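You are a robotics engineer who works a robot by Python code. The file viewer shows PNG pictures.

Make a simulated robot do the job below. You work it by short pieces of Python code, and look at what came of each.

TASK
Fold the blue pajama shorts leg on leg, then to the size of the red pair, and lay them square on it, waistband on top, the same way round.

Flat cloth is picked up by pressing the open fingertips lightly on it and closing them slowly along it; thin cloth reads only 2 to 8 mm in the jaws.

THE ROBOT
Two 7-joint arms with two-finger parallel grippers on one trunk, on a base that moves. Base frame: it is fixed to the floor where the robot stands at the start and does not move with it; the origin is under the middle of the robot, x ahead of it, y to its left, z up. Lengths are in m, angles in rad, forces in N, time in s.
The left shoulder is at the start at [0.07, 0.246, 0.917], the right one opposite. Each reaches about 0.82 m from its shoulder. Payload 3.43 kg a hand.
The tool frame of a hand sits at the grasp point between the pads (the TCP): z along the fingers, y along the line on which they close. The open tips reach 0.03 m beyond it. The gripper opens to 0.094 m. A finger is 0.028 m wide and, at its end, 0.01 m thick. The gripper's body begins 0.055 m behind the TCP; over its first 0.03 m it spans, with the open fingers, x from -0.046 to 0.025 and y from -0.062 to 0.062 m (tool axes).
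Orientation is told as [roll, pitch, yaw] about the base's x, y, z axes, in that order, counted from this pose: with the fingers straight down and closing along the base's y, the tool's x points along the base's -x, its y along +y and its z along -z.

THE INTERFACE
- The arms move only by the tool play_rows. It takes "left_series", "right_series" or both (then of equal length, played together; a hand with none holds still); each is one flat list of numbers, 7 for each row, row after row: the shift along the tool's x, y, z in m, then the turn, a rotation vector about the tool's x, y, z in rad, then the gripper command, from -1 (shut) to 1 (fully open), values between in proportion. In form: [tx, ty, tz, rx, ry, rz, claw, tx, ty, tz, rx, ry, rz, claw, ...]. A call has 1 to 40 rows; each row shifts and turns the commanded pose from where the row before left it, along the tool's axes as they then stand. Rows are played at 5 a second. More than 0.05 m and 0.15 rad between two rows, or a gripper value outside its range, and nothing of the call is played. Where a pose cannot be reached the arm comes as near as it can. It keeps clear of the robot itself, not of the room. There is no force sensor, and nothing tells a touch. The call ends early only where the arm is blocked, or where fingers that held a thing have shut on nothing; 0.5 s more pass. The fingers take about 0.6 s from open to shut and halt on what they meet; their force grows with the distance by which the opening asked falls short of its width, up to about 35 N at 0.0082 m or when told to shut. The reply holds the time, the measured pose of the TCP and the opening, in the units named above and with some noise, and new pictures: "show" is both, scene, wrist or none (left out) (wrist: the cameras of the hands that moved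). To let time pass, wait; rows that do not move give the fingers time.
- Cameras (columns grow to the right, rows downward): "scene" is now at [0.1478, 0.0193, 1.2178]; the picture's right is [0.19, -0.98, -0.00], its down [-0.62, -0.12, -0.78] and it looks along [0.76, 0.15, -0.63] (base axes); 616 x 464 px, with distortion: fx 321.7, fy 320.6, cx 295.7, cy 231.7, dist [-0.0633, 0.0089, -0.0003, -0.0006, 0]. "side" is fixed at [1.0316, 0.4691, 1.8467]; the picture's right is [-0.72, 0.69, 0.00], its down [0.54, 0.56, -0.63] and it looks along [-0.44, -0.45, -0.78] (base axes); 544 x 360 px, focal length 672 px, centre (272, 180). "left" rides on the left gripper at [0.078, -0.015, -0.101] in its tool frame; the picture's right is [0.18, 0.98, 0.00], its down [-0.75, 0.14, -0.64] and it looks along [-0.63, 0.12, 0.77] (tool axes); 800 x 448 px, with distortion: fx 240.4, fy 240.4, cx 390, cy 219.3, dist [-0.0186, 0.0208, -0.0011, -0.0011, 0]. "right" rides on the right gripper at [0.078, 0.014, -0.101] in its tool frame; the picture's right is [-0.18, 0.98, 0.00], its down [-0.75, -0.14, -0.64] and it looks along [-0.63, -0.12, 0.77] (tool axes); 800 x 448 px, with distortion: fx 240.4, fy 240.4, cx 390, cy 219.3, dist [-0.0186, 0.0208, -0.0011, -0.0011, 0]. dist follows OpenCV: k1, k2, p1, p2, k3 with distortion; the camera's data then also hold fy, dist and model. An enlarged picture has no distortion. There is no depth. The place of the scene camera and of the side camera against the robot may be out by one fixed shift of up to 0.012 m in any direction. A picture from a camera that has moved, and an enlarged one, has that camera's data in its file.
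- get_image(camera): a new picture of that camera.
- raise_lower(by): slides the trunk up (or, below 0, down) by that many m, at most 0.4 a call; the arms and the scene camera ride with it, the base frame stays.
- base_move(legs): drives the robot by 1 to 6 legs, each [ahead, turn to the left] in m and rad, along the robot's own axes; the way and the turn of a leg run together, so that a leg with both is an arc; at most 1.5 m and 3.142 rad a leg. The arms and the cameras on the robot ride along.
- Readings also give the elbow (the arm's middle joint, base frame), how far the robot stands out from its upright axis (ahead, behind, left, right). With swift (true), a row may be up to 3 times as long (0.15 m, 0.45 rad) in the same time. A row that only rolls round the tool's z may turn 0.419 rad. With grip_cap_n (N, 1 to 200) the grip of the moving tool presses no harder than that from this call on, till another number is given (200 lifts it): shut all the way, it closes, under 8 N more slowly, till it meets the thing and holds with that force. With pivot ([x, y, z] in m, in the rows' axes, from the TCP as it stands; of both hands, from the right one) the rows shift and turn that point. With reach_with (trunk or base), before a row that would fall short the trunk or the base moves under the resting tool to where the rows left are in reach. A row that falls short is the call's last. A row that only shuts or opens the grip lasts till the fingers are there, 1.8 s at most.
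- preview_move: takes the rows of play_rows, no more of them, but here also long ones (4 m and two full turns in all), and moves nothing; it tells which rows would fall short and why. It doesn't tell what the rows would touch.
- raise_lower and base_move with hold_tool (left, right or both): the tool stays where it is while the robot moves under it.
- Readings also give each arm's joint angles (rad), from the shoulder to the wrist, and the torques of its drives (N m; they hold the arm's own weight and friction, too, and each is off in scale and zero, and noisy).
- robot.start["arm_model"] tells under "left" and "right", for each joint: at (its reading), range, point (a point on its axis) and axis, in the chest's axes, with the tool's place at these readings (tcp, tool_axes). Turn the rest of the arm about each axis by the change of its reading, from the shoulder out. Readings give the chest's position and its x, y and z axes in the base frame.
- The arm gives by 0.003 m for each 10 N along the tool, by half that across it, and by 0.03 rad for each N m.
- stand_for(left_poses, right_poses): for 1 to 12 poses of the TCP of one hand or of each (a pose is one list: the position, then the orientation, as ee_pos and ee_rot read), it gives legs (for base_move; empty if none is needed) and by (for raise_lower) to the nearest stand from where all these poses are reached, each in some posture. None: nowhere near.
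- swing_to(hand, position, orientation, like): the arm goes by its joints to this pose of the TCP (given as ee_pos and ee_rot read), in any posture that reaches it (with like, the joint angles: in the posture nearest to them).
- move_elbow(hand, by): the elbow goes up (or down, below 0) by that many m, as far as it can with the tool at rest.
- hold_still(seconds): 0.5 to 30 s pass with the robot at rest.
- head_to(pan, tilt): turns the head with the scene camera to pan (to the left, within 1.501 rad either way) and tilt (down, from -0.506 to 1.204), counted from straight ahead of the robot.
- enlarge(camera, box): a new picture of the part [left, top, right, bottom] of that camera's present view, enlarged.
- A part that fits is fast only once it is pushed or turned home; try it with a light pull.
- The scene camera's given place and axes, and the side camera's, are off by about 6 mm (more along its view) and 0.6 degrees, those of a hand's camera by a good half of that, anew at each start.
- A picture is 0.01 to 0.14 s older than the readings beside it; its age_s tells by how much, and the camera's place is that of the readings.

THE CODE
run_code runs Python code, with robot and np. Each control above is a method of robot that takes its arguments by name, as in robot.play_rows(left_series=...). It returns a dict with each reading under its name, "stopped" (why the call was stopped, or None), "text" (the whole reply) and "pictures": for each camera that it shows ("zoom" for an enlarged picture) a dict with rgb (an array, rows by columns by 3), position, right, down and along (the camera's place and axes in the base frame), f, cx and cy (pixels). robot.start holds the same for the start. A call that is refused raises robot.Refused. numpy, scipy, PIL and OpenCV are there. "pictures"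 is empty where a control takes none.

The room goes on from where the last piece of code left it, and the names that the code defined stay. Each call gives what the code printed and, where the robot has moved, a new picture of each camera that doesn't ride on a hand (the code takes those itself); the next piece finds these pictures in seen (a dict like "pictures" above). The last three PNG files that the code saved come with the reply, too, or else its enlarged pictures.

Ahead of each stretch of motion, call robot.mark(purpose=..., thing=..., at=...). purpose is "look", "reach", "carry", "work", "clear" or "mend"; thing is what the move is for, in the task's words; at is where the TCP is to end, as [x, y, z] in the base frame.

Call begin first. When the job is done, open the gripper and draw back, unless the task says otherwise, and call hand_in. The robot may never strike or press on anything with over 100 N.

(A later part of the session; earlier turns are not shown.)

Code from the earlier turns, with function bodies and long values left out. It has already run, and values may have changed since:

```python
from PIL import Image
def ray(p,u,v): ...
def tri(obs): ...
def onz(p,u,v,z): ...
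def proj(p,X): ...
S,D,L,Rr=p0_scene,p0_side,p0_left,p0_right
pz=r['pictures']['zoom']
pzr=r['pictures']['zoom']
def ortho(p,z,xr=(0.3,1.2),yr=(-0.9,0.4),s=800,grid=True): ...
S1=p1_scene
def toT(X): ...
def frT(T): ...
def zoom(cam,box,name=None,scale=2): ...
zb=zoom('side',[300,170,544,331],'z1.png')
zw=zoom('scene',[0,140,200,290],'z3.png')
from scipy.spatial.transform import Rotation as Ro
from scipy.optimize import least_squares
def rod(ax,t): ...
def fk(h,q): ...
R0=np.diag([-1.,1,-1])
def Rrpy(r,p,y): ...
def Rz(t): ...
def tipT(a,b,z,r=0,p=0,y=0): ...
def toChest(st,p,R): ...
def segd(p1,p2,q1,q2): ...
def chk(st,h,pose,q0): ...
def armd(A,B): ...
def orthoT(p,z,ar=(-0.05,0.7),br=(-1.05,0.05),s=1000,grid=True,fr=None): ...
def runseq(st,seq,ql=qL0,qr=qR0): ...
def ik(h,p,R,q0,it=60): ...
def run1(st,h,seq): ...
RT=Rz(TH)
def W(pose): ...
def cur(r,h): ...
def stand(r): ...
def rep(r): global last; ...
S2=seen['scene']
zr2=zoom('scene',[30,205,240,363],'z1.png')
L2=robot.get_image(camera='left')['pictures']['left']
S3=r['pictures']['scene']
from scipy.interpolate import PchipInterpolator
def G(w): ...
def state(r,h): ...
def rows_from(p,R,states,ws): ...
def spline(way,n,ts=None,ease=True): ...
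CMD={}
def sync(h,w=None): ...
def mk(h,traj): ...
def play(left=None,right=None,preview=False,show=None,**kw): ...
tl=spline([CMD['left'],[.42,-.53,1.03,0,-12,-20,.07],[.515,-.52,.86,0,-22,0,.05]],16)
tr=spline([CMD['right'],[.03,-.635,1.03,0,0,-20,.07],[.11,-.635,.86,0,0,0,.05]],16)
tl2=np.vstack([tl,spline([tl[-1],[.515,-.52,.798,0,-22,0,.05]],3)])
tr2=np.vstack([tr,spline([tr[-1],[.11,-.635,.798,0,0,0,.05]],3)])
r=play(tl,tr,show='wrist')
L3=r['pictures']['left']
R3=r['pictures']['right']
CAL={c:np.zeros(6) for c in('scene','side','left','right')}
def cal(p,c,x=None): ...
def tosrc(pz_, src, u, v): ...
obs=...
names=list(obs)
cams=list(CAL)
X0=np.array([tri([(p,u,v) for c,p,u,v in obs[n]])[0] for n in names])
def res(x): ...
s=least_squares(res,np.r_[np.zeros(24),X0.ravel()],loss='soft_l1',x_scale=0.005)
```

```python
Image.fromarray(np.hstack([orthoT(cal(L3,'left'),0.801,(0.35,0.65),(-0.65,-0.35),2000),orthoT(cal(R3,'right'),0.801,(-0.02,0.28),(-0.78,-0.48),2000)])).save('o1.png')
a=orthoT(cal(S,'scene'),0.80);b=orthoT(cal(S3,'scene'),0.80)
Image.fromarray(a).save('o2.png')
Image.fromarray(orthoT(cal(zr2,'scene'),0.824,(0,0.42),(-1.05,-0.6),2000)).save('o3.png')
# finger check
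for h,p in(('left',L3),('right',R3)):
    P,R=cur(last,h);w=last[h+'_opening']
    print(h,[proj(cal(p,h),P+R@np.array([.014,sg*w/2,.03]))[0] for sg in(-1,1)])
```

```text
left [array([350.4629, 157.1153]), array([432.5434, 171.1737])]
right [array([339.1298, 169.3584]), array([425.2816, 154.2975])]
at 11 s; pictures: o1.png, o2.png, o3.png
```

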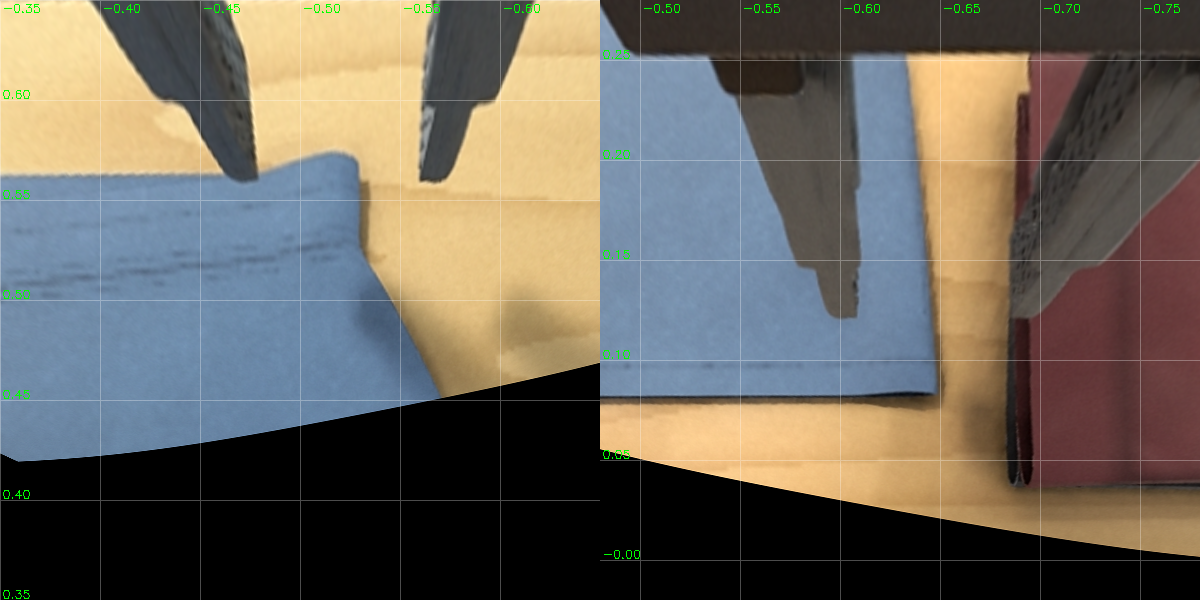

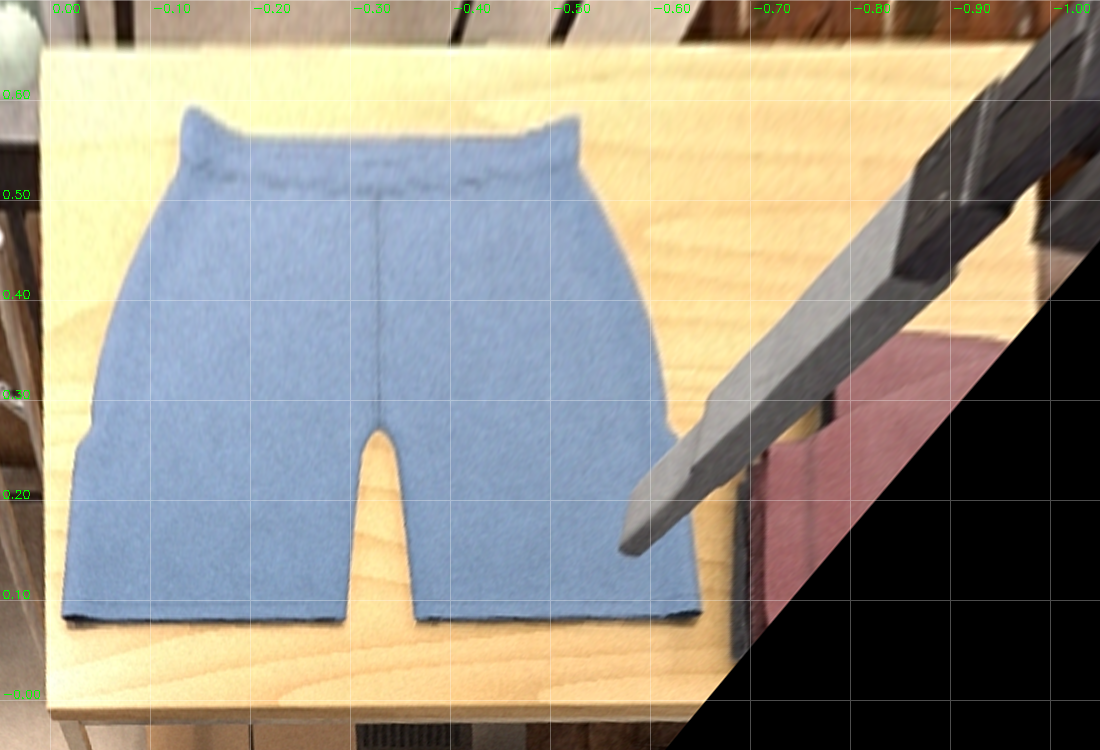

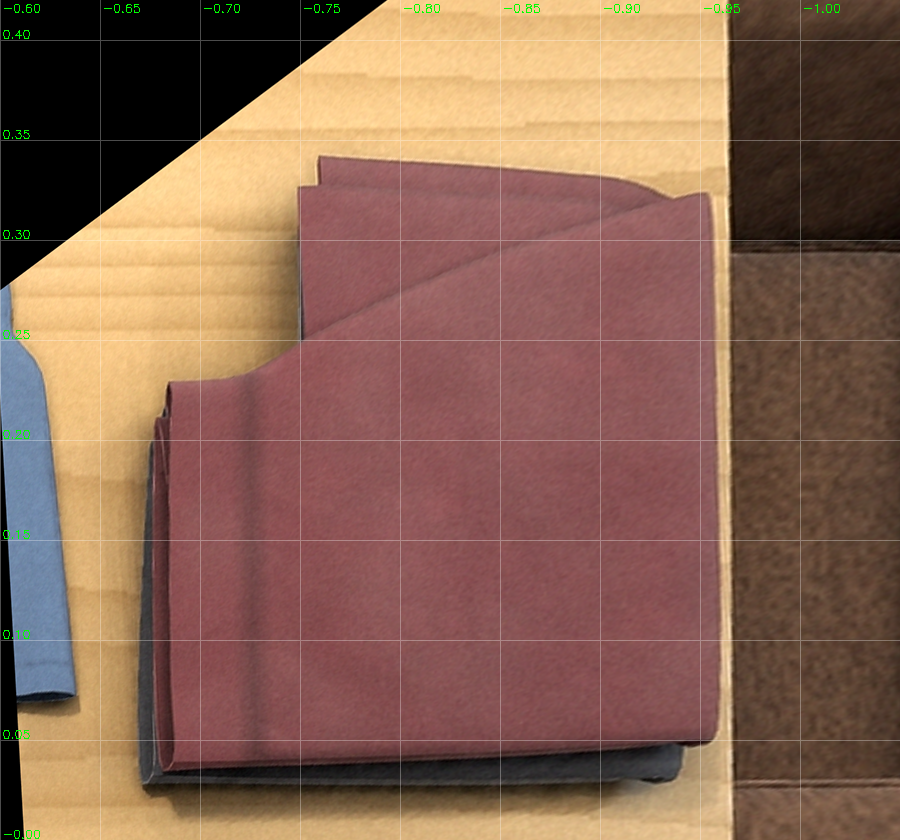

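```python
def force(r,h,ref):
    q=np.array(r[h+'_joint angles']);pp,RR,P,A=fk(h,q);tip=pp+0.03*RR[:,2]
    J=np.cross(A,tip-P)
    dt=np.array(r[h+'_joint torques'])-np.array(ref[h+'_joint torques'])
    F=-np.linalg.lstsq(J,dt,rcond=None)[0]
    return (RT.T@np.array(r['chest axes']).T@F).round(1) if False else F.round(1)
def to(h,n,**kw):
    t=CMD[h].copy()
    for k,v in kw.items(): t['abzrpyw'.index(k)]=v
    return spline([CMD[h],t],n)
r=play(to('left',6,a=.52,b=-.519,z=.808),to('right',6,b=-.631,z=.803));ref=r
r=play(to('left',2,z=.803),to('right',2,z=.798),show='wrist')
print(force(r,'left',ref),force(r,'right',ref))
Image.fromarray(np.vstack([r['pictures'][h]['rgb'][60:260,250:550] for h in('left','right')])).resize((900,1200),Image.LANCZOS).save('w.png')
```

```text
t 13.2 stopped None stand [ -0.255  -0.221 -55.863   1.046]
left tip [ 0.5195 -0.5202  0.8083] rpy [  0.1 -21.9  -0.1] open 0.0511 q [1.991, 0.166, -0.271, 0.895, 0.148, -0.951, 1.052] tau [19.76, -1.73, -0.91, -6.18, 0.09, 0.12, -0.02] elb [ 0.19 -0.33  1.14]
right tip [ 0.1096 -0.6324  0.8033] rpy [0.  0.  0.1] open 0.0508 q [1.559, -0.026, 1.513, 1.044, -0.974, -1.834, 0.668] tau [15.98, -0.14, 5.55, 0.25, 0.2, -0.05, -0.03] elb [-0.23 -0.63  1.04]
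t 13.8 stopped None stand [ -0.255  -0.221 -55.863   1.047]
left tip [ 0.5192 -0.5202  0.8079] rpy [  0.3 -22.1  -0.2] open 0.0511 q [1.983, 0.166, -0.271, 0.885, 0.148, -0.953, 1.054] tau [16.46, -1.1, -0.65, -4.84, 0.35, 0.07, 0.08] elb [ 0.19 -0.33  1.13]
right tip [ 0.1094 -0.6322  0.8029] rpy [ 0.2 -0.3  0. ] open 0.0508 q [1.555, -0.026, 1.513, 1.038, -0.976, -1.827, 0.663] tau [11.33, -0.8, 2.89, 0.46, 0.16, -0.21, -0.15] elb [-0.23 -0.63  1.04]
[-2.  -1.2  6. ] [ 0.2 -0.9  9.6]
at 14 s; pictures: scene, side, w.png
```

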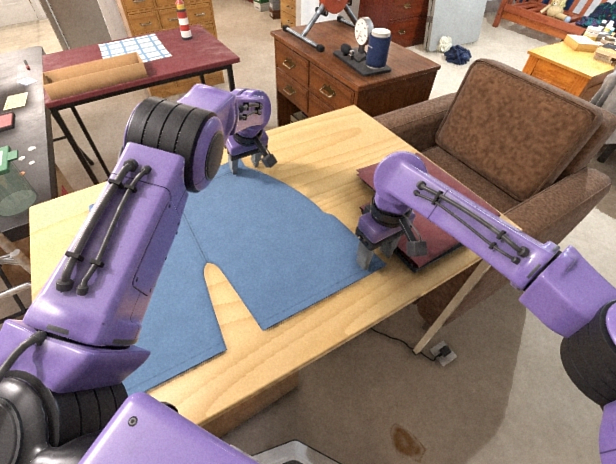

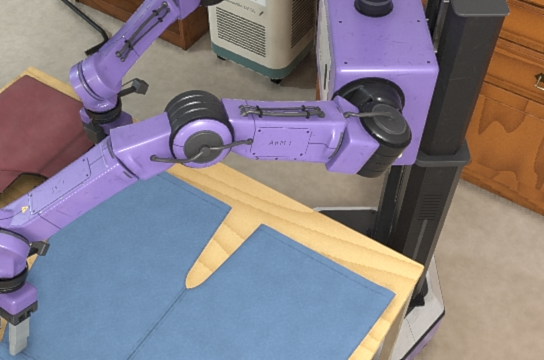

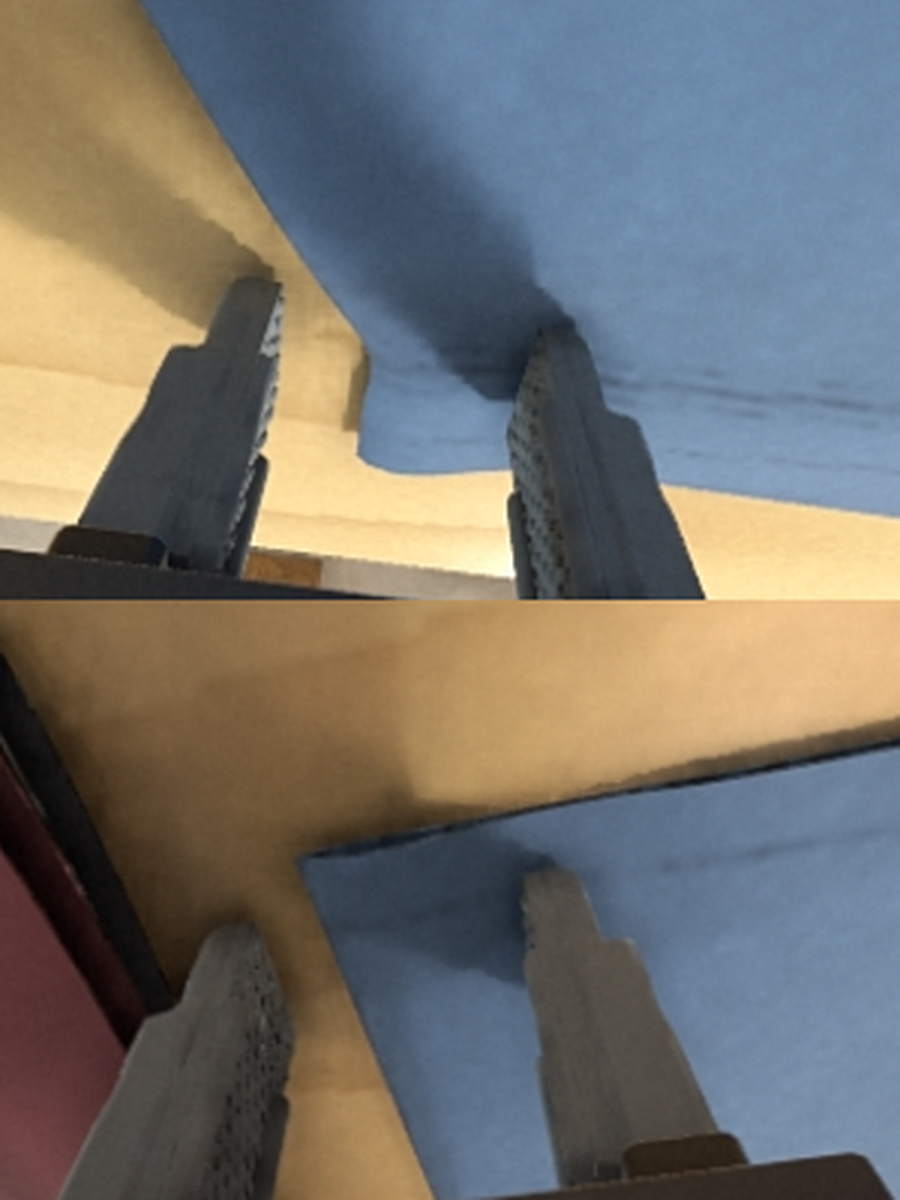

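```python
def closing(h,axis,sgn,n=10,z=None,roll=None,wend=0.006):
    s=CMD[h].copy();w0=s[6];out=[]
    for i in range(1,n+1):
        t=s.copy();w=w0*(1-i/n);t[6]=w
        t[axis]+=sgn*(w0-max(w,wend))/2
        if z is not None: t[2]=z
        if roll is not None: t[3]=roll
        out.append(t)
    out+= [out[-1]]*2
    return np.array(out)
def wr(r=None,box=(250,40,550,260),name='w.png',hs=('left','right')):
    ps=[zoom(h,list(box)) for h in hs]
    Image.fromarray(np.vstack([p['rgb'] for p in ps])).save(name);return ps
robot.mark(purpose='reach',thing='blue pajama shorts, edge of the right leg',at=list(frT([.11,-.609,.83])))
r=play(closing('left',1,+1,z=.805,roll=3),closing('right',1,+1,z=.8,roll=3))
ps=wr(box=(240,70,540,238))
```

```text
t 21.5 stopped None stand [ -0.255  -0.221 -55.863   1.047]
left tip [ 0.5191 -0.4996  0.8081] rpy [  3.  -21.9  -0.2] open 0.005 q [2.014, 0.159, -0.298, 0.949, 0.133, -0.956, 1.061] tau [17.64, -1.34, -2.08, -5.25, -0.34, -0.1, -0.06] elb [ 0.19 -0.33  1.14]
right tip [ 0.1095 -0.6112  0.8027] rpy [ 3.1 -0.4  0. ] open 0.0072 q [1.539, -0.023, 1.539, 1.077, -0.953, -1.834, 0.7] tau [14.21, -1.1, 5.0, 0.8, 0.47, 0.14, -0.04] elb [-0.23 -0.63  1.04]
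at 22 s; pictures: scene, side, w.png
```

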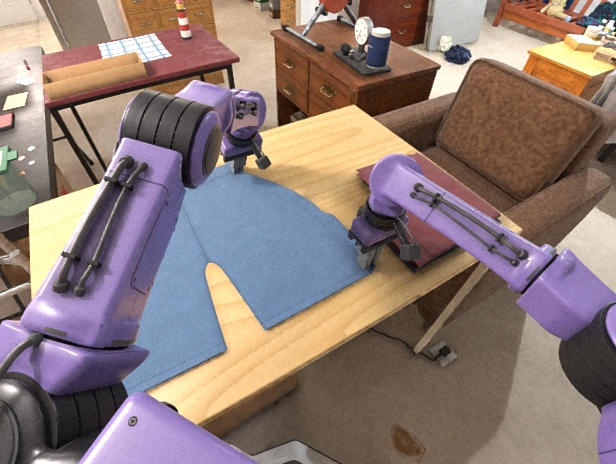

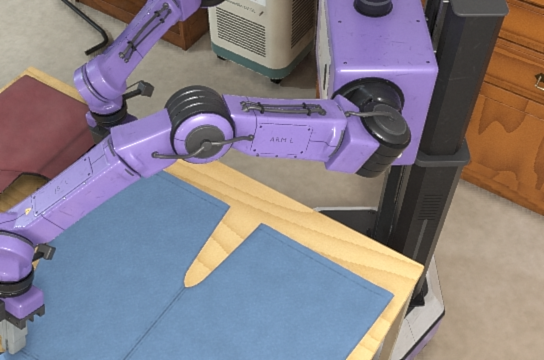

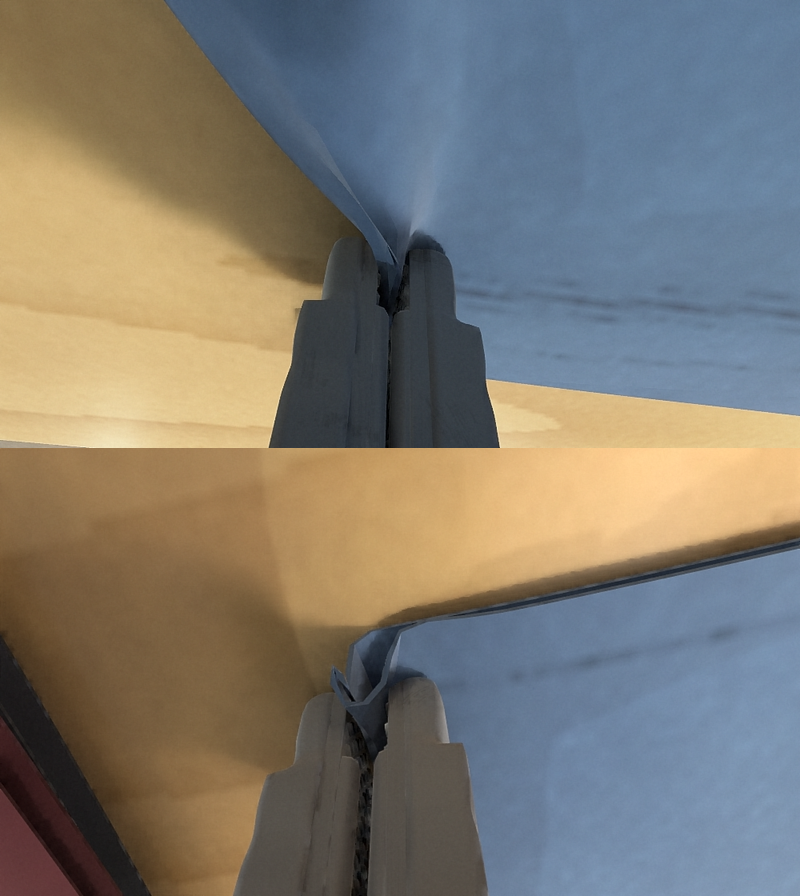

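```python
def arc(x,R,e=1.35,k=0.93): return k*R*(1-np.abs(x)**e)**(1/e)
def Fst(x):  # x from -1 (start) to 1 (end)
    b=np.interp(x,[-1,1],[-.497,-.160]);return np.array([.52,b,.81+arc(x,.168),np.interp(x,[-1,-.3,1],[3,-8,-42]),np.interp(x,[-1,0,1],[-22,-25,-20]),0,0])
def Nst(x):
    b=np.interp(x,[-1,1],[-.609,-.056]);return np.array([.11+.006*(1-x*x),b,.806+arc(x,.275),np.interp(x,[-1,0,1],[3,0,-40]),0,0,0])
def xs(x0,x1,n,f):
    g=np.linspace(x0,x1,400);P=np.array([f(x)[:3] for x in g]);s=np.r_[0,np.cumsum(np.linalg.norm(np.diff(P,axis=0),axis=1))]
    u=np.arange(1,n+1)/n;u=0.5*u+0.25*(1-np.cos(np.pi*u));return np.interp(u*s[-1],s,g)
X=xs(-1,1,36,Nst)
print(np.round(X,2))
play([Fst(x) for x in X],[Nst(x) for x in X],preview=True)
ql=np.array(last['left_joint angles']);qr=np.array(last['right_joint angles'])
for hd in(-56,-35,-20,-10):
    runseq((-.255,-.221,hd,1.047),[(tipT(*Fst(x)[:6]),tipT(*Nst(x)[:6])) for x in(-.3,0,.3,.6,.9)],ql,qr)
```

```text
[-0.99 -0.97 -0.95 -0.92 -0.88 -0.84 -0.8  -0.75 -0.7  -0.64 -0.57 -0.5
 -0.43 -0.35 -0.27 -0.19 -0.1  -0.    0.1   0.19  0.27  0.35  0.43  0.5
  0.57  0.64  0.7   0.75  0.8   0.84  0.88  0.92  0.95  0.97  0.99  1.  ]
left n 36 max step 0.018 rot 0.044
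right n 36 max step 0.030 rot 0.067
right hand would fall short: row 16, 17, 18, 19, 20, 21, 22, 23, 24, 25, 26, 27, 28, 29, 30, 31, 32, 33, 34, 35, 36 (row 16: the arm would meet the robot's body; short by 0.021 m and 0.0 rad; no clear posture reaches the last pose from here; with reach_with the robot looks for a place from which the rows are in reach)
(-0.255, -0.221, -56, 1.047) socket 0.83 leg 0.80
  L 0.000 0.498 [ 2.64  0.27 -0.48  1.5   0.14 -0.74  0.64]  R 0.000 0.570 [ 2.14 -0.32  1.58  1.05 -0.3  -2.06  1.13] d 0.196
  L 0.000 0.473 [ 2.8   0.31 -0.63  1.62  0.38 -0.68  0.25]  R 0.029 0.591 [ 2.37 -0.35  1.57  1.12 -0.15 -1.94  1.15] d 0.179
  L 0.000 0.461 [ 2.82  0.37 -0.81  1.68  0.83 -0.73 -0.25]  R 0.085 0.607 [ 2.57 -0.35  1.57  1.39 -0.23 -1.7   1.21] d 0.126
  L 0.000 0.463 [ 2.7   0.44 -1.    1.67  1.33 -0.98 -0.64]  R 0.162 0.643 [ 2.92 -0.35  1.58  1.61 -0.17 -1.42  1.18] d 0.081
  L 0.000 0.485 [ 2.54  0.64 -1.08  1.57  1.63 -1.26 -0.8 ]  R 0.262 0.704 [ 2.92 -0.35  1.68  1.79 -0.36 -1.31  1.34] d 0.067
(-0.255, -0.221, -35, 1.047) socket 0.83 leg 0.80
  L 0.000 0.575 [ 2.28  0.11  0.03  1.01  0.02 -0.99  0.88]  R 0.000 0.497 [ 2.18  0.17  1.47  1.51 -0.32 -1.97  1.35] d 0.230
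  L 0.000 0.542 [ 2.47  0.32  0.07  1.25 -0.08 -0.83  0.73]  R 0.000 0.528 [ 2.3  -0.05  1.5   1.33 -0.16 -2.01  1.44] d 0.219
  L 0.000 0.519 [ 2.54  0.57  0.1   1.38 -0.16 -0.73  0.54]  R 0.009 0.557 [ 2.29 -0.35  1.57  1.21 -0.24 -2.14  1.68] d 0.185
  L 0.000 0.510 [ 2.55  0.87  0.14  1.44 -0.23 -0.71  0.36]  R 0.101 0.605 [ 2.25 -0.35  1.57  1.47 -0.44 -1.98  1.8 ] d 0.177
  L 0.000 0.519 [ 2.43  1.18  0.29  1.38 -0.26 -0.78  0.16]  R 0.209 0.679 [ 1.8  -0.35  1.57  1.64 -0.79 -2.14  2.06] d 0.160
(-0.255, -0.221, -20, 1.047) socket 0.83 leg 0.80
  L 0.011 0.639 [ 1.84 -0.19  0.13  0.22  0.21 -1.38  0.95]  R 0.000 0.440 [ 2.26  0.52  1.39  1.78 -0.31 -1.96  1.51] d 0.226
  L 0.000 0.604 [ 2.13  0.03  0.32  0.74  0.03 -1.07  0.76]  R 0.000 0.477 [ 2.34  0.26  1.43  1.61 -0.17 -1.99  1.61] d 0.211
  L 0.000 0.578 [ 2.19  0.28  0.42  0.99 -0.05 -0.9   0.56]  R 0.000 0.512 [ 2.36 -0.11  1.4   1.42 -0.16 -2.05  1.76] d 0.174
  L 0.000 0.564 [ 2.13  0.52  0.53  1.09 -0.07 -0.82  0.34]  R 0.038 0.568 [ 2.05 -0.35  1.57  1.32 -0.32 -2.36  2.18] d 0.141
  L 0.000 0.568 [ 1.95  0.72  0.67  1.07  0.   -0.85  0.08]  R 0.144 0.648 [ 1.66 -0.35  1.57  1.47 -0.6  -2.5   2.42] d 0.156
(-0.255, -0.221, -10, 1.047) socket 0.83 leg 0.80
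  L 0.049 0.683 [ 1.82 -0.35  0.33  0.2   0.01 -1.3   0.93]  R 0.000 0.400 [ 2.32  0.76  1.34  1.95 -0.29 -2.01  1.65] d 0.225
  L 0.018 0.647 [ 1.85 -0.22  0.5   0.2  -0.   -1.31  0.79]  R 0.000 0.441 [ 2.38  0.48  1.39  1.78 -0.17 -2.01  1.75] d 0.195
  L 0.000 0.621 [ 1.9  -0.    0.66  0.46 -0.06 -1.17  0.61]  R 0.000 0.479 [ 2.38  0.09  1.35  1.6  -0.16 -2.03  1.88] d 0.161
  L 0.000 0.606 [ 1.89  0.24  0.77  0.71 -0.08 -1.02  0.4 ]  R 0.000 0.538 [ 2.27 -0.35  1.31  1.28 -0.13 -2.19  2.04] d 0.100
  L 0.000 0.607 [ 1.73  0.4   0.89  0.69  0.   -1.03  0.15]  R 0.096 0.622 [ 1.62 -0.35  1.57  1.35 -0.38 -2.75  2.7 ] d 0.106
at 22 s; pictures: scene, side
```

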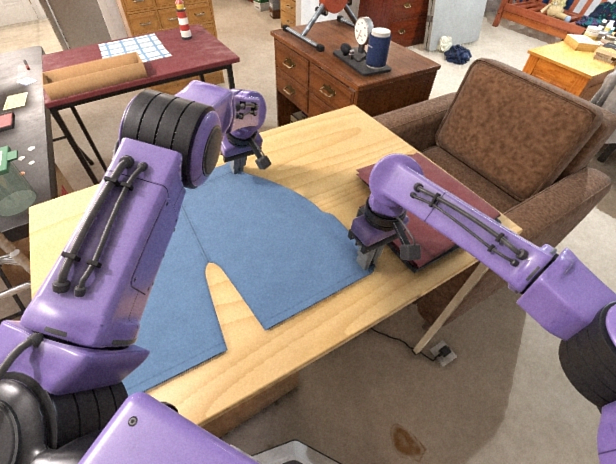

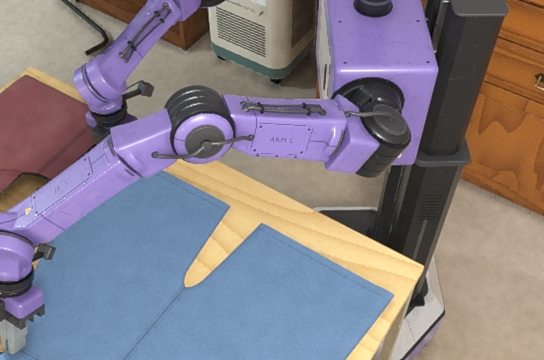

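```python
def Fst(x):
    b=np.interp(x,[-1,1],[-.497,-.160]);return np.array([.52,b,.811+arc(x,.168),np.interp(x,[-1,0.1,1],[3,-20,-42]),np.interp(x,[-1,0.1,1],[-22,-33,-26]),0,0])
def Nst(x):
    b=np.interp(x,[-1,1],[-.609,-.056]);return np.array([.11+.018*(1-x*x),b,.806+arc(x,.275),np.interp(x,[-1,-.1,1],[3,22,22]),0,0,0])
XN=xs(-1,-.08,18,Nst);XF=-1+(XN+1)*(1.12/.92)
tl=np.array([Fst(x) for x in XF]);tr=np.array([Nst(x) for x in XN])
print(np.linalg.norm(tl[:,:3]-tr[:,:3],axis=1).round(3))
play(tl,tr,preview=True)
for hd in(-35,-12):
    runseq((-.255,-.221,hd,1.047),[(tipT(*Fst(x)[:6]),tipT(*Nst(y)[:6])) for x,y in((.12,-.08),(.6,.35),(1,.7))],ql,qr)
```

```text
[0.424 0.423 0.422 0.42  0.418 0.416 0.414 0.412 0.41  0.408 0.406 0.405
 0.404 0.404 0.403 0.404 0.405 0.406]
left n 18 max step 0.019 rot 0.035
right n 18 max step 0.025 rot 0.026
every row is in reach
(-0.255, -0.221, -35, 1.047) socket 0.83 leg 0.80
  L 0.000 0.503 [ 2.58  0.36 -0.01  1.47 -0.16 -0.5   0.55]  R 0.000 0.514 [ 2.05  0.17  1.62  1.42 -0.25 -1.83  1.29] d 0.281
  L 0.000 0.489 [ 2.63  0.85  0.04  1.55 -0.24 -0.5   0.22]  R 0.000 0.516 [ 2.08 -0.09  1.58  1.4  -0.35 -1.58  1.33] d 0.253
  L 0.000 0.515 [ 2.38  1.27  0.28  1.41 -0.19 -0.65 -0.12]  R 0.000 0.525 [ 2.   -0.34  1.52  1.35 -0.54 -1.35  1.38] d 0.202
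(-0.255, -0.221, -12, 1.047) socket 0.83 leg 0.80
  L 0.000 0.599 [ 2.12 -0.05  0.39  0.79 -0.02 -0.82  0.59]  R 0.000 0.425 [ 2.12  0.74  1.56  1.85 -0.29 -1.79  1.53] d 0.262
  L 0.000 0.577 [ 2.04  0.33  0.6   1.   -0.04 -0.71  0.22]  R 0.000 0.432 [ 2.11  0.43  1.52  1.82 -0.47 -1.5   1.6 ] d 0.265
  L 0.000 0.591 [ 1.74  0.54  0.82  0.87  0.1  -0.82 -0.14]  R 0.000 0.448 [ 2.02  0.13  1.44  1.75 -0.7  -1.25  1.66] d 0.238
at 22 s; pictures: scene, side
```

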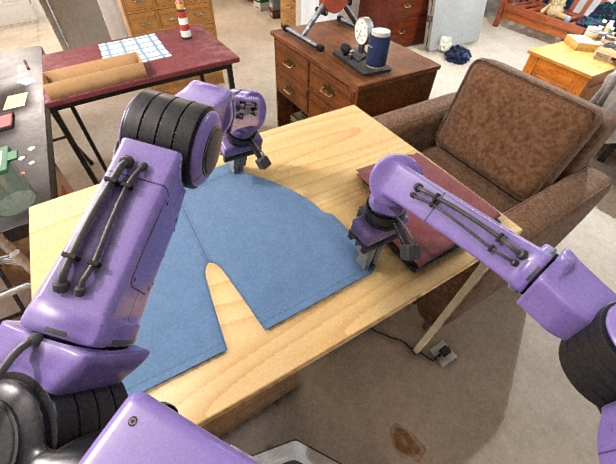

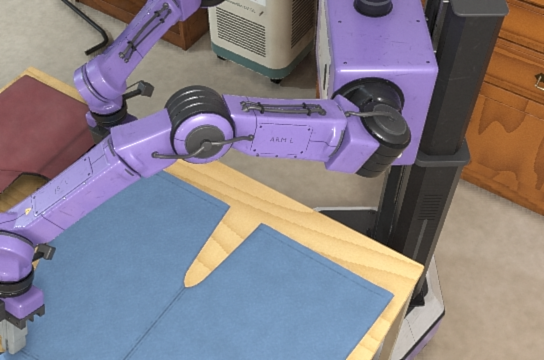

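```python
def Nst(x):
    b=np.interp(x,[-1,1],[-.609,-.056]);return np.array([.11+.010*(1-x*x),b,.806+arc(x,.275),np.interp(x,[-1,-.1,1],[3,22,22]),0,0,0])
tr=np.array([Nst(x) for x in XN])
robot.mark(purpose='work',thing='blue pajama shorts, fold leg on leg',at=list(frT([.12,-.35,1.08])))
r=play(tl,tr)
ps=wr(box=(100,0,700,336))
```

```text
t 25.7 stopped None stand [ -0.255  -0.221 -55.863   1.046]
left tip [ 0.5201 -0.3095  0.9605] rpy [-20.4 -32.9   0. ] open 0.005 q [2.962, 0.393, -0.642, 1.798, 0.25, -0.394, 0.065] tau [10.47, -11.66, 2.13, -6.85, 0.21, 0.55, -0.07] elb [ 0.13 -0.13  1.3 ]
right tip [ 0.1203 -0.3552  1.0547] rpy [22.1  0.  -0. ] open 0.0065 q [1.997, -0.332, 1.784, 0.986, -0.223, -2.051, 1.182] tau [12.39, 5.38, 6.45, -1.64, 0.57, 0.43, -0.08] elb [-0.18 -0.54  1.16]
at 26 s; pictures: scene, side, w.png
```

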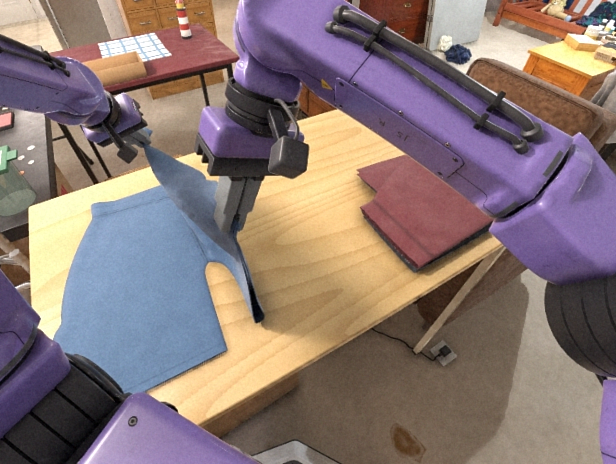

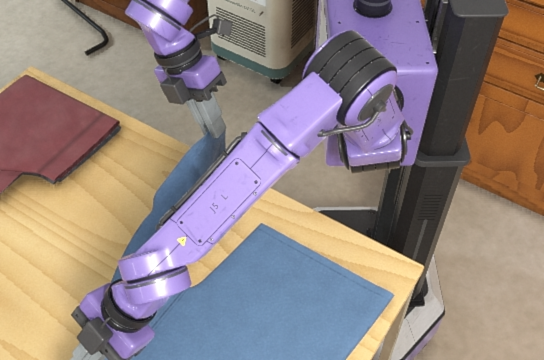

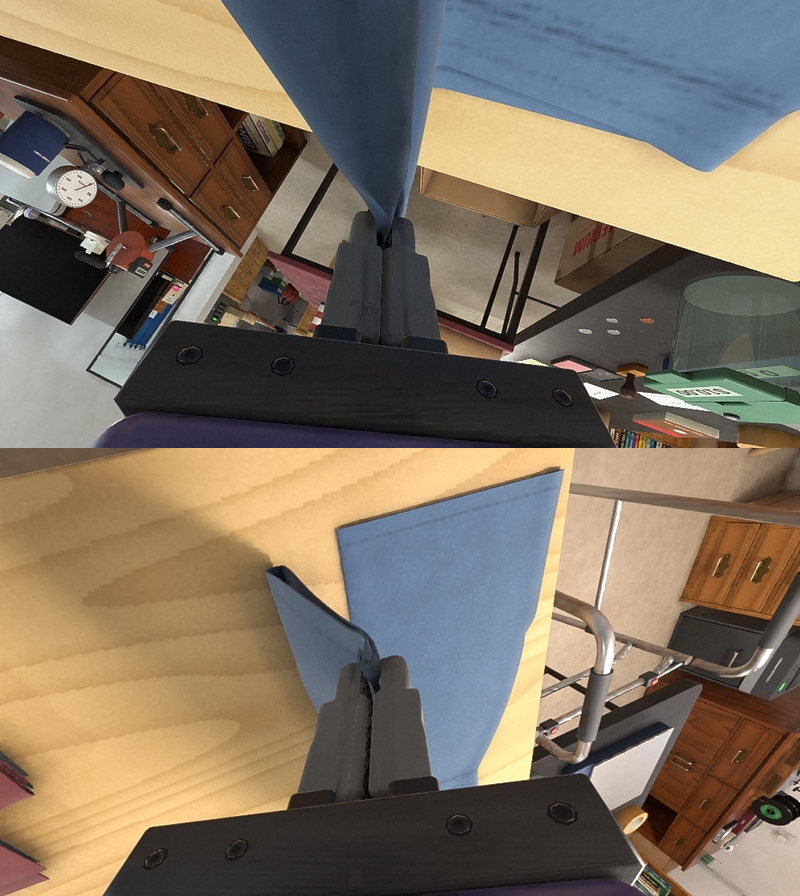

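```python
robot.mark(purpose='work',thing='blue pajama shorts, fold leg on leg',at=list(last['right_ee_pos']))
r=robot.base_move(legs=[[0,0.74]],hold_tool='both');rep(r)
def Nst(x):
    b=np.interp(x,[-1,1],[-.609,-.056]);return np.array([.11+.010*(1-x*x),b,.806+arc(x,.275),np.interp(x,[-1,-.1,1],[3,22,10]),0,0,0])
sync('left');sync('right')
XN=xs(-.08,.85,16,Nst);XF=np.interp(XN,[-.08,.85],[.12,.97])
tl=np.array([Fst(x) for x in XF]);tr=np.array([Nst(x) for x in XN])
print(np.linalg.norm(tl[:,:3]-tr[:,:3],axis=1).round(3),tl[-1],tr[-1])
play(tl,tr,preview=True)
```

```text
t 33.3 stopped None stand [ -0.252  -0.218 -12.605   1.046]
left tip [ 0.5212 -0.2975  0.9608] rpy [-20.5 -32.7   1.1] open 0.0047 q [2.192, -0.148, 0.101, 0.864, 0.394, -0.784, 0.407] tau [21.73, 2.02, -0.17, -7.97, 0.12, 0.78, -0.07] elb [ 0.1  -0.09  1.19]
right tip [ 0.1222 -0.3504  1.0545] rpy [22.1 -0.1  1.1] open 0.0065 q [2.009, 0.723, 1.7, 1.864, -0.323, -1.859, 1.607] tau [13.08, -0.82, 7.07, -2.98, 0.45, 0.39, -0.05] elb [-0.07 -0.69  1.15]
[0.415 0.416 0.415 0.415 0.414 0.413 0.413 0.412 0.412 0.413 0.413 0.414
 0.415 0.415 0.416 0.417] [  0.52    -0.1651   0.8255 -41.2667 -26.2333   0.       0.    ] [ 0.1128 -0.0975  0.8828 11.6364  0.      0.      0.    ]
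left n 16 max step 0.016 rot 0.031
right n 16 max step 0.026 rot 0.023
every row is in reach
at 34 s; pictures: scene, side
```

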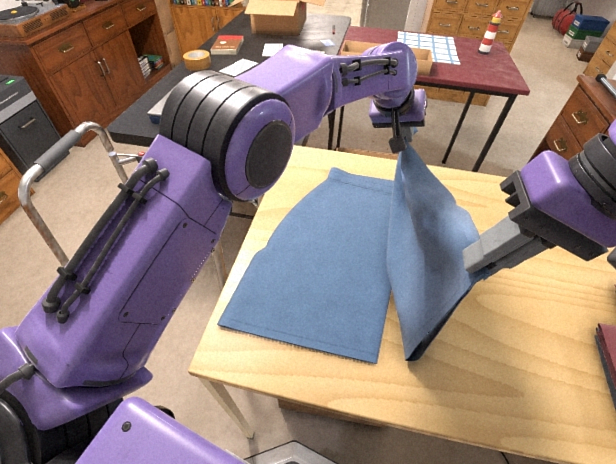

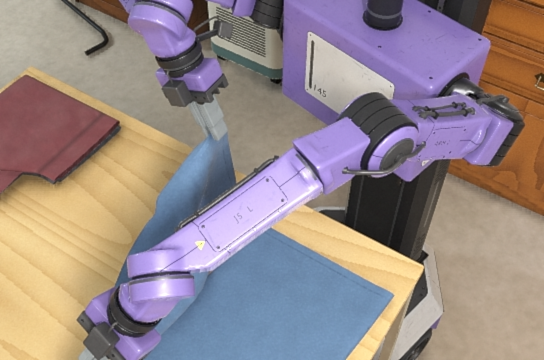

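```python
def lowest(h,s):
    p,R=tipT(*s[:6]);sg=-1 if h=='left' else 1;w=s[6]
    body=[(x,y,-.055) for x in(-.046,.025) for y in(-.062,.062)]
    cam=[(.078+dx,sg*.015+dy,-.101+dz) for dx in(-.025,.025) for dy in(-.022,.022) for dz in(-.02,.015)]
    tips=[(x,y,.03) for x in(-.014,.014) for y in(-w/2-.01,w/2+.01)]
    return [round(min((p+R@np.array(c))[2] for c in g),4) for g in(tips,body,cam)]
print(lowest('left',tl[-1]))
S4=seen['scene']
Image.fromarray(orthoT(cal(S4,'scene'),0.802,(-0.02,0.66),(-0.6,0.05),1400)).save('o1.png')
```

```text
[np.float64(0.8134), np.float64(0.8351), np.float64(0.854)]
at 34 s; pictures: o1.png
```

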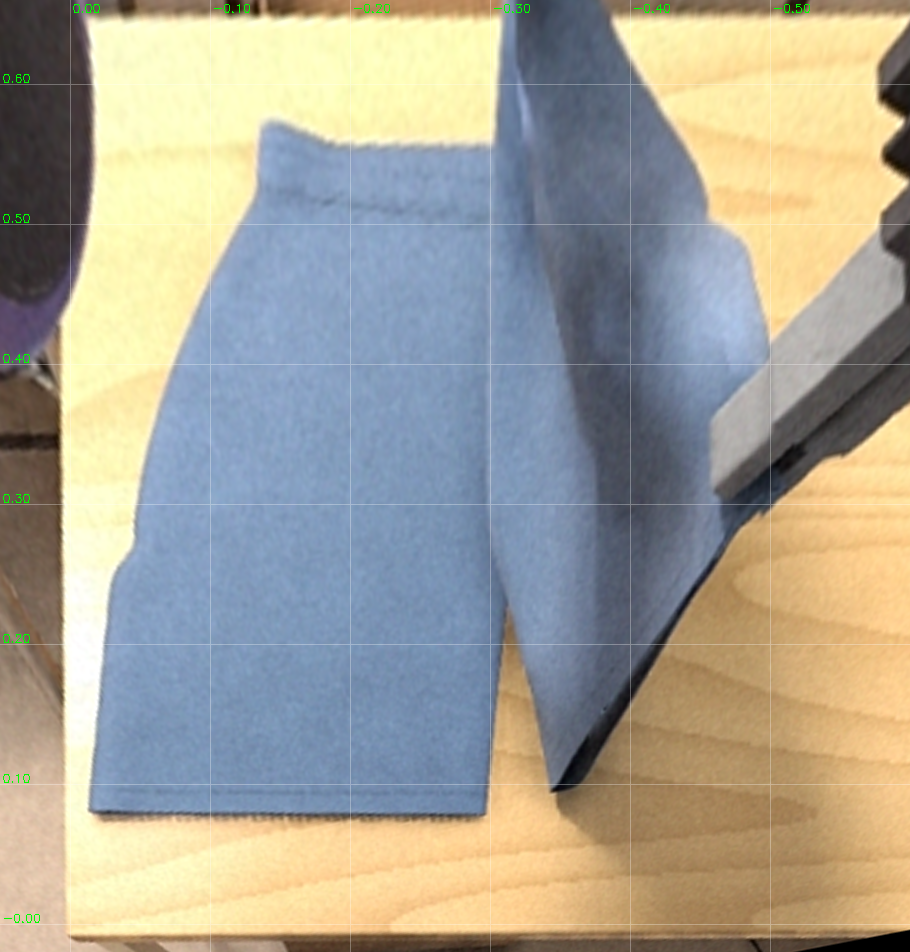

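```python
robot.mark(purpose='work',thing='blue pajama shorts, fold leg on leg',at=list(frT([.52,-.145,.845])))
r=play(tl,tr)
ps=wr(box=(100,0,700,336))
Image.fromarray(orthoT(cal(robot.get_image(camera='scene')['pictures']['scene'],'scene'),0.805,(-0.02,0.66),(-0.5,0.05),1400)).save('o1.png')
```

```text
t 37.3 stopped None stand [ -0.252  -0.218 -12.605   1.046]
left tip [ 0.5197 -0.1651  0.8258] rpy [-41.1 -26.1   0. ] open 0.0047 q [1.904, 0.443, 0.471, 0.951, 0.501, -0.799, -0.302] tau [21.67, -1.57, 4.87, -5.33, 0.43, 0.39, -0.01] elb [0.15 0.06 1.11]
right tip [ 0.1123 -0.097   0.8828] rpy [11.7  0.   0.1] open 0.0065 q [1.897, -0.136, 1.47, 1.557, -0.792, -1.463, 1.848] tau [12.37, 3.11, 7.69, -1.98, 0.14, 0.35, -0.02] elb [ 0.04 -0.47  1.13]
at 37 s; pictures: scene, side, w.png, o1.png
```

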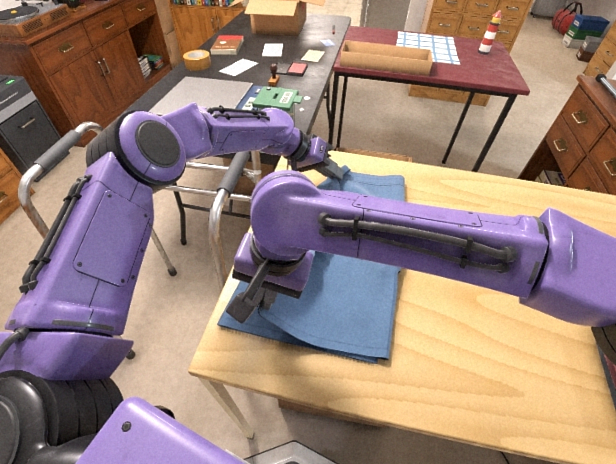

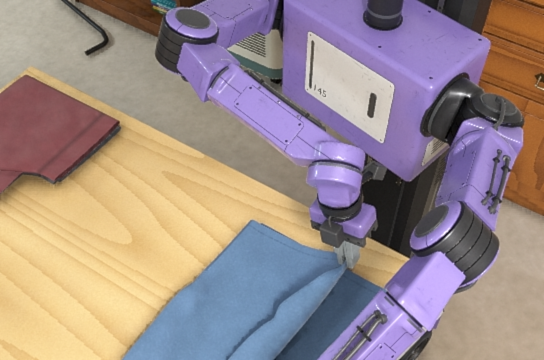

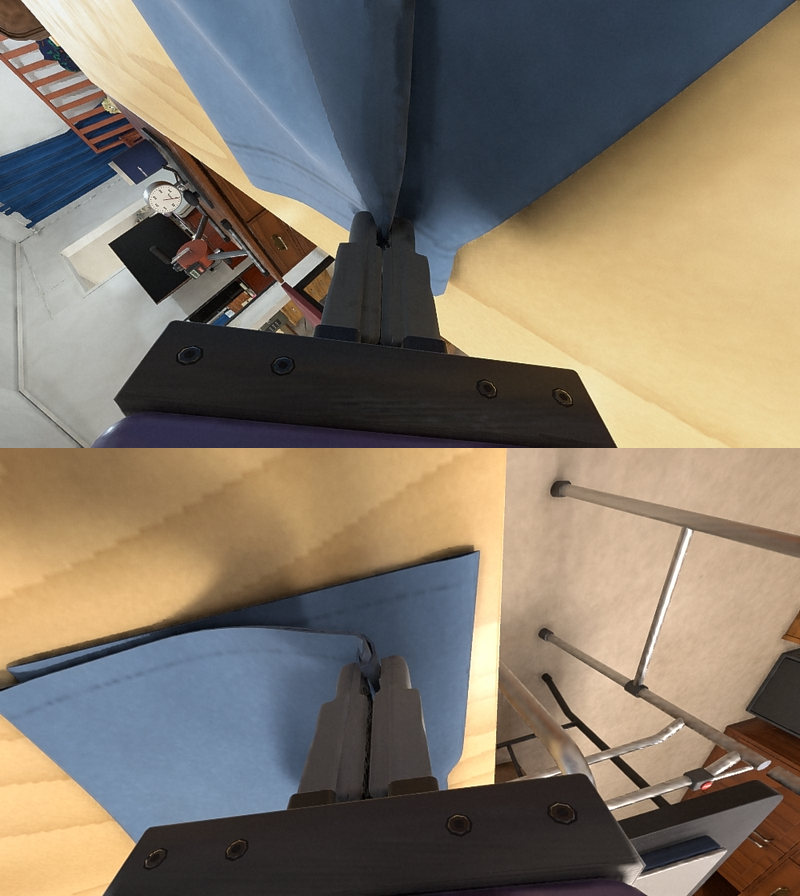

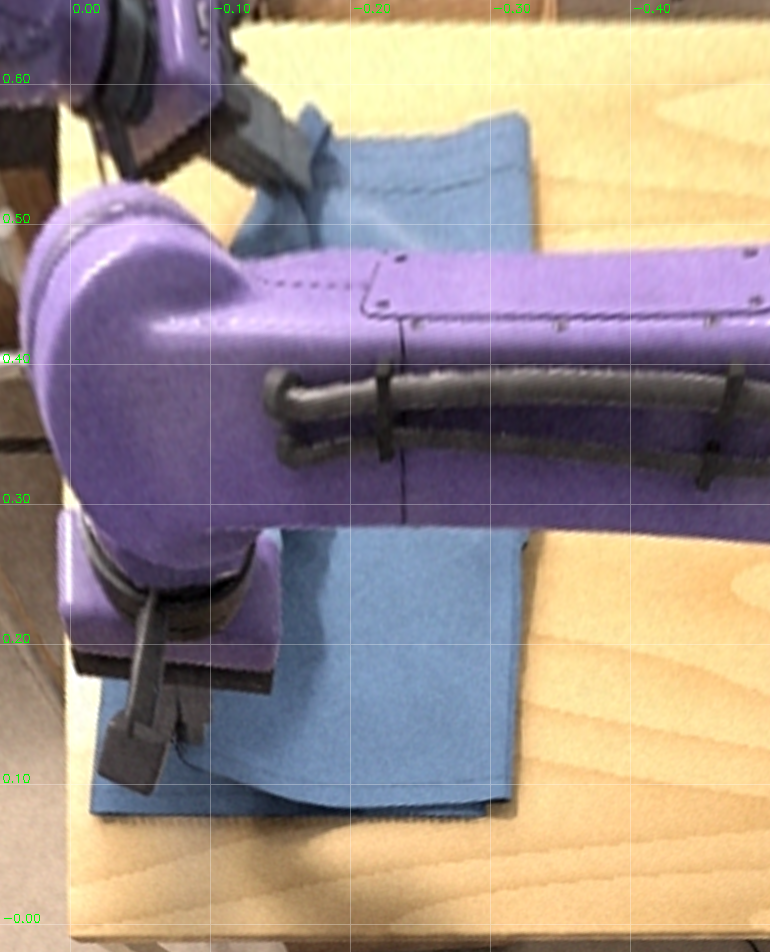

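```python
z=zoom('side',[180,210,410,360],'z1.png')
z=zoom('left',[200,0,600,224],'z2.png',1.3)
z=zoom('scene',[200,140,440,380],'z3.png',1.6)
```

```text
at 37 s; pictures: z1.png, z2.png, z3.png
```

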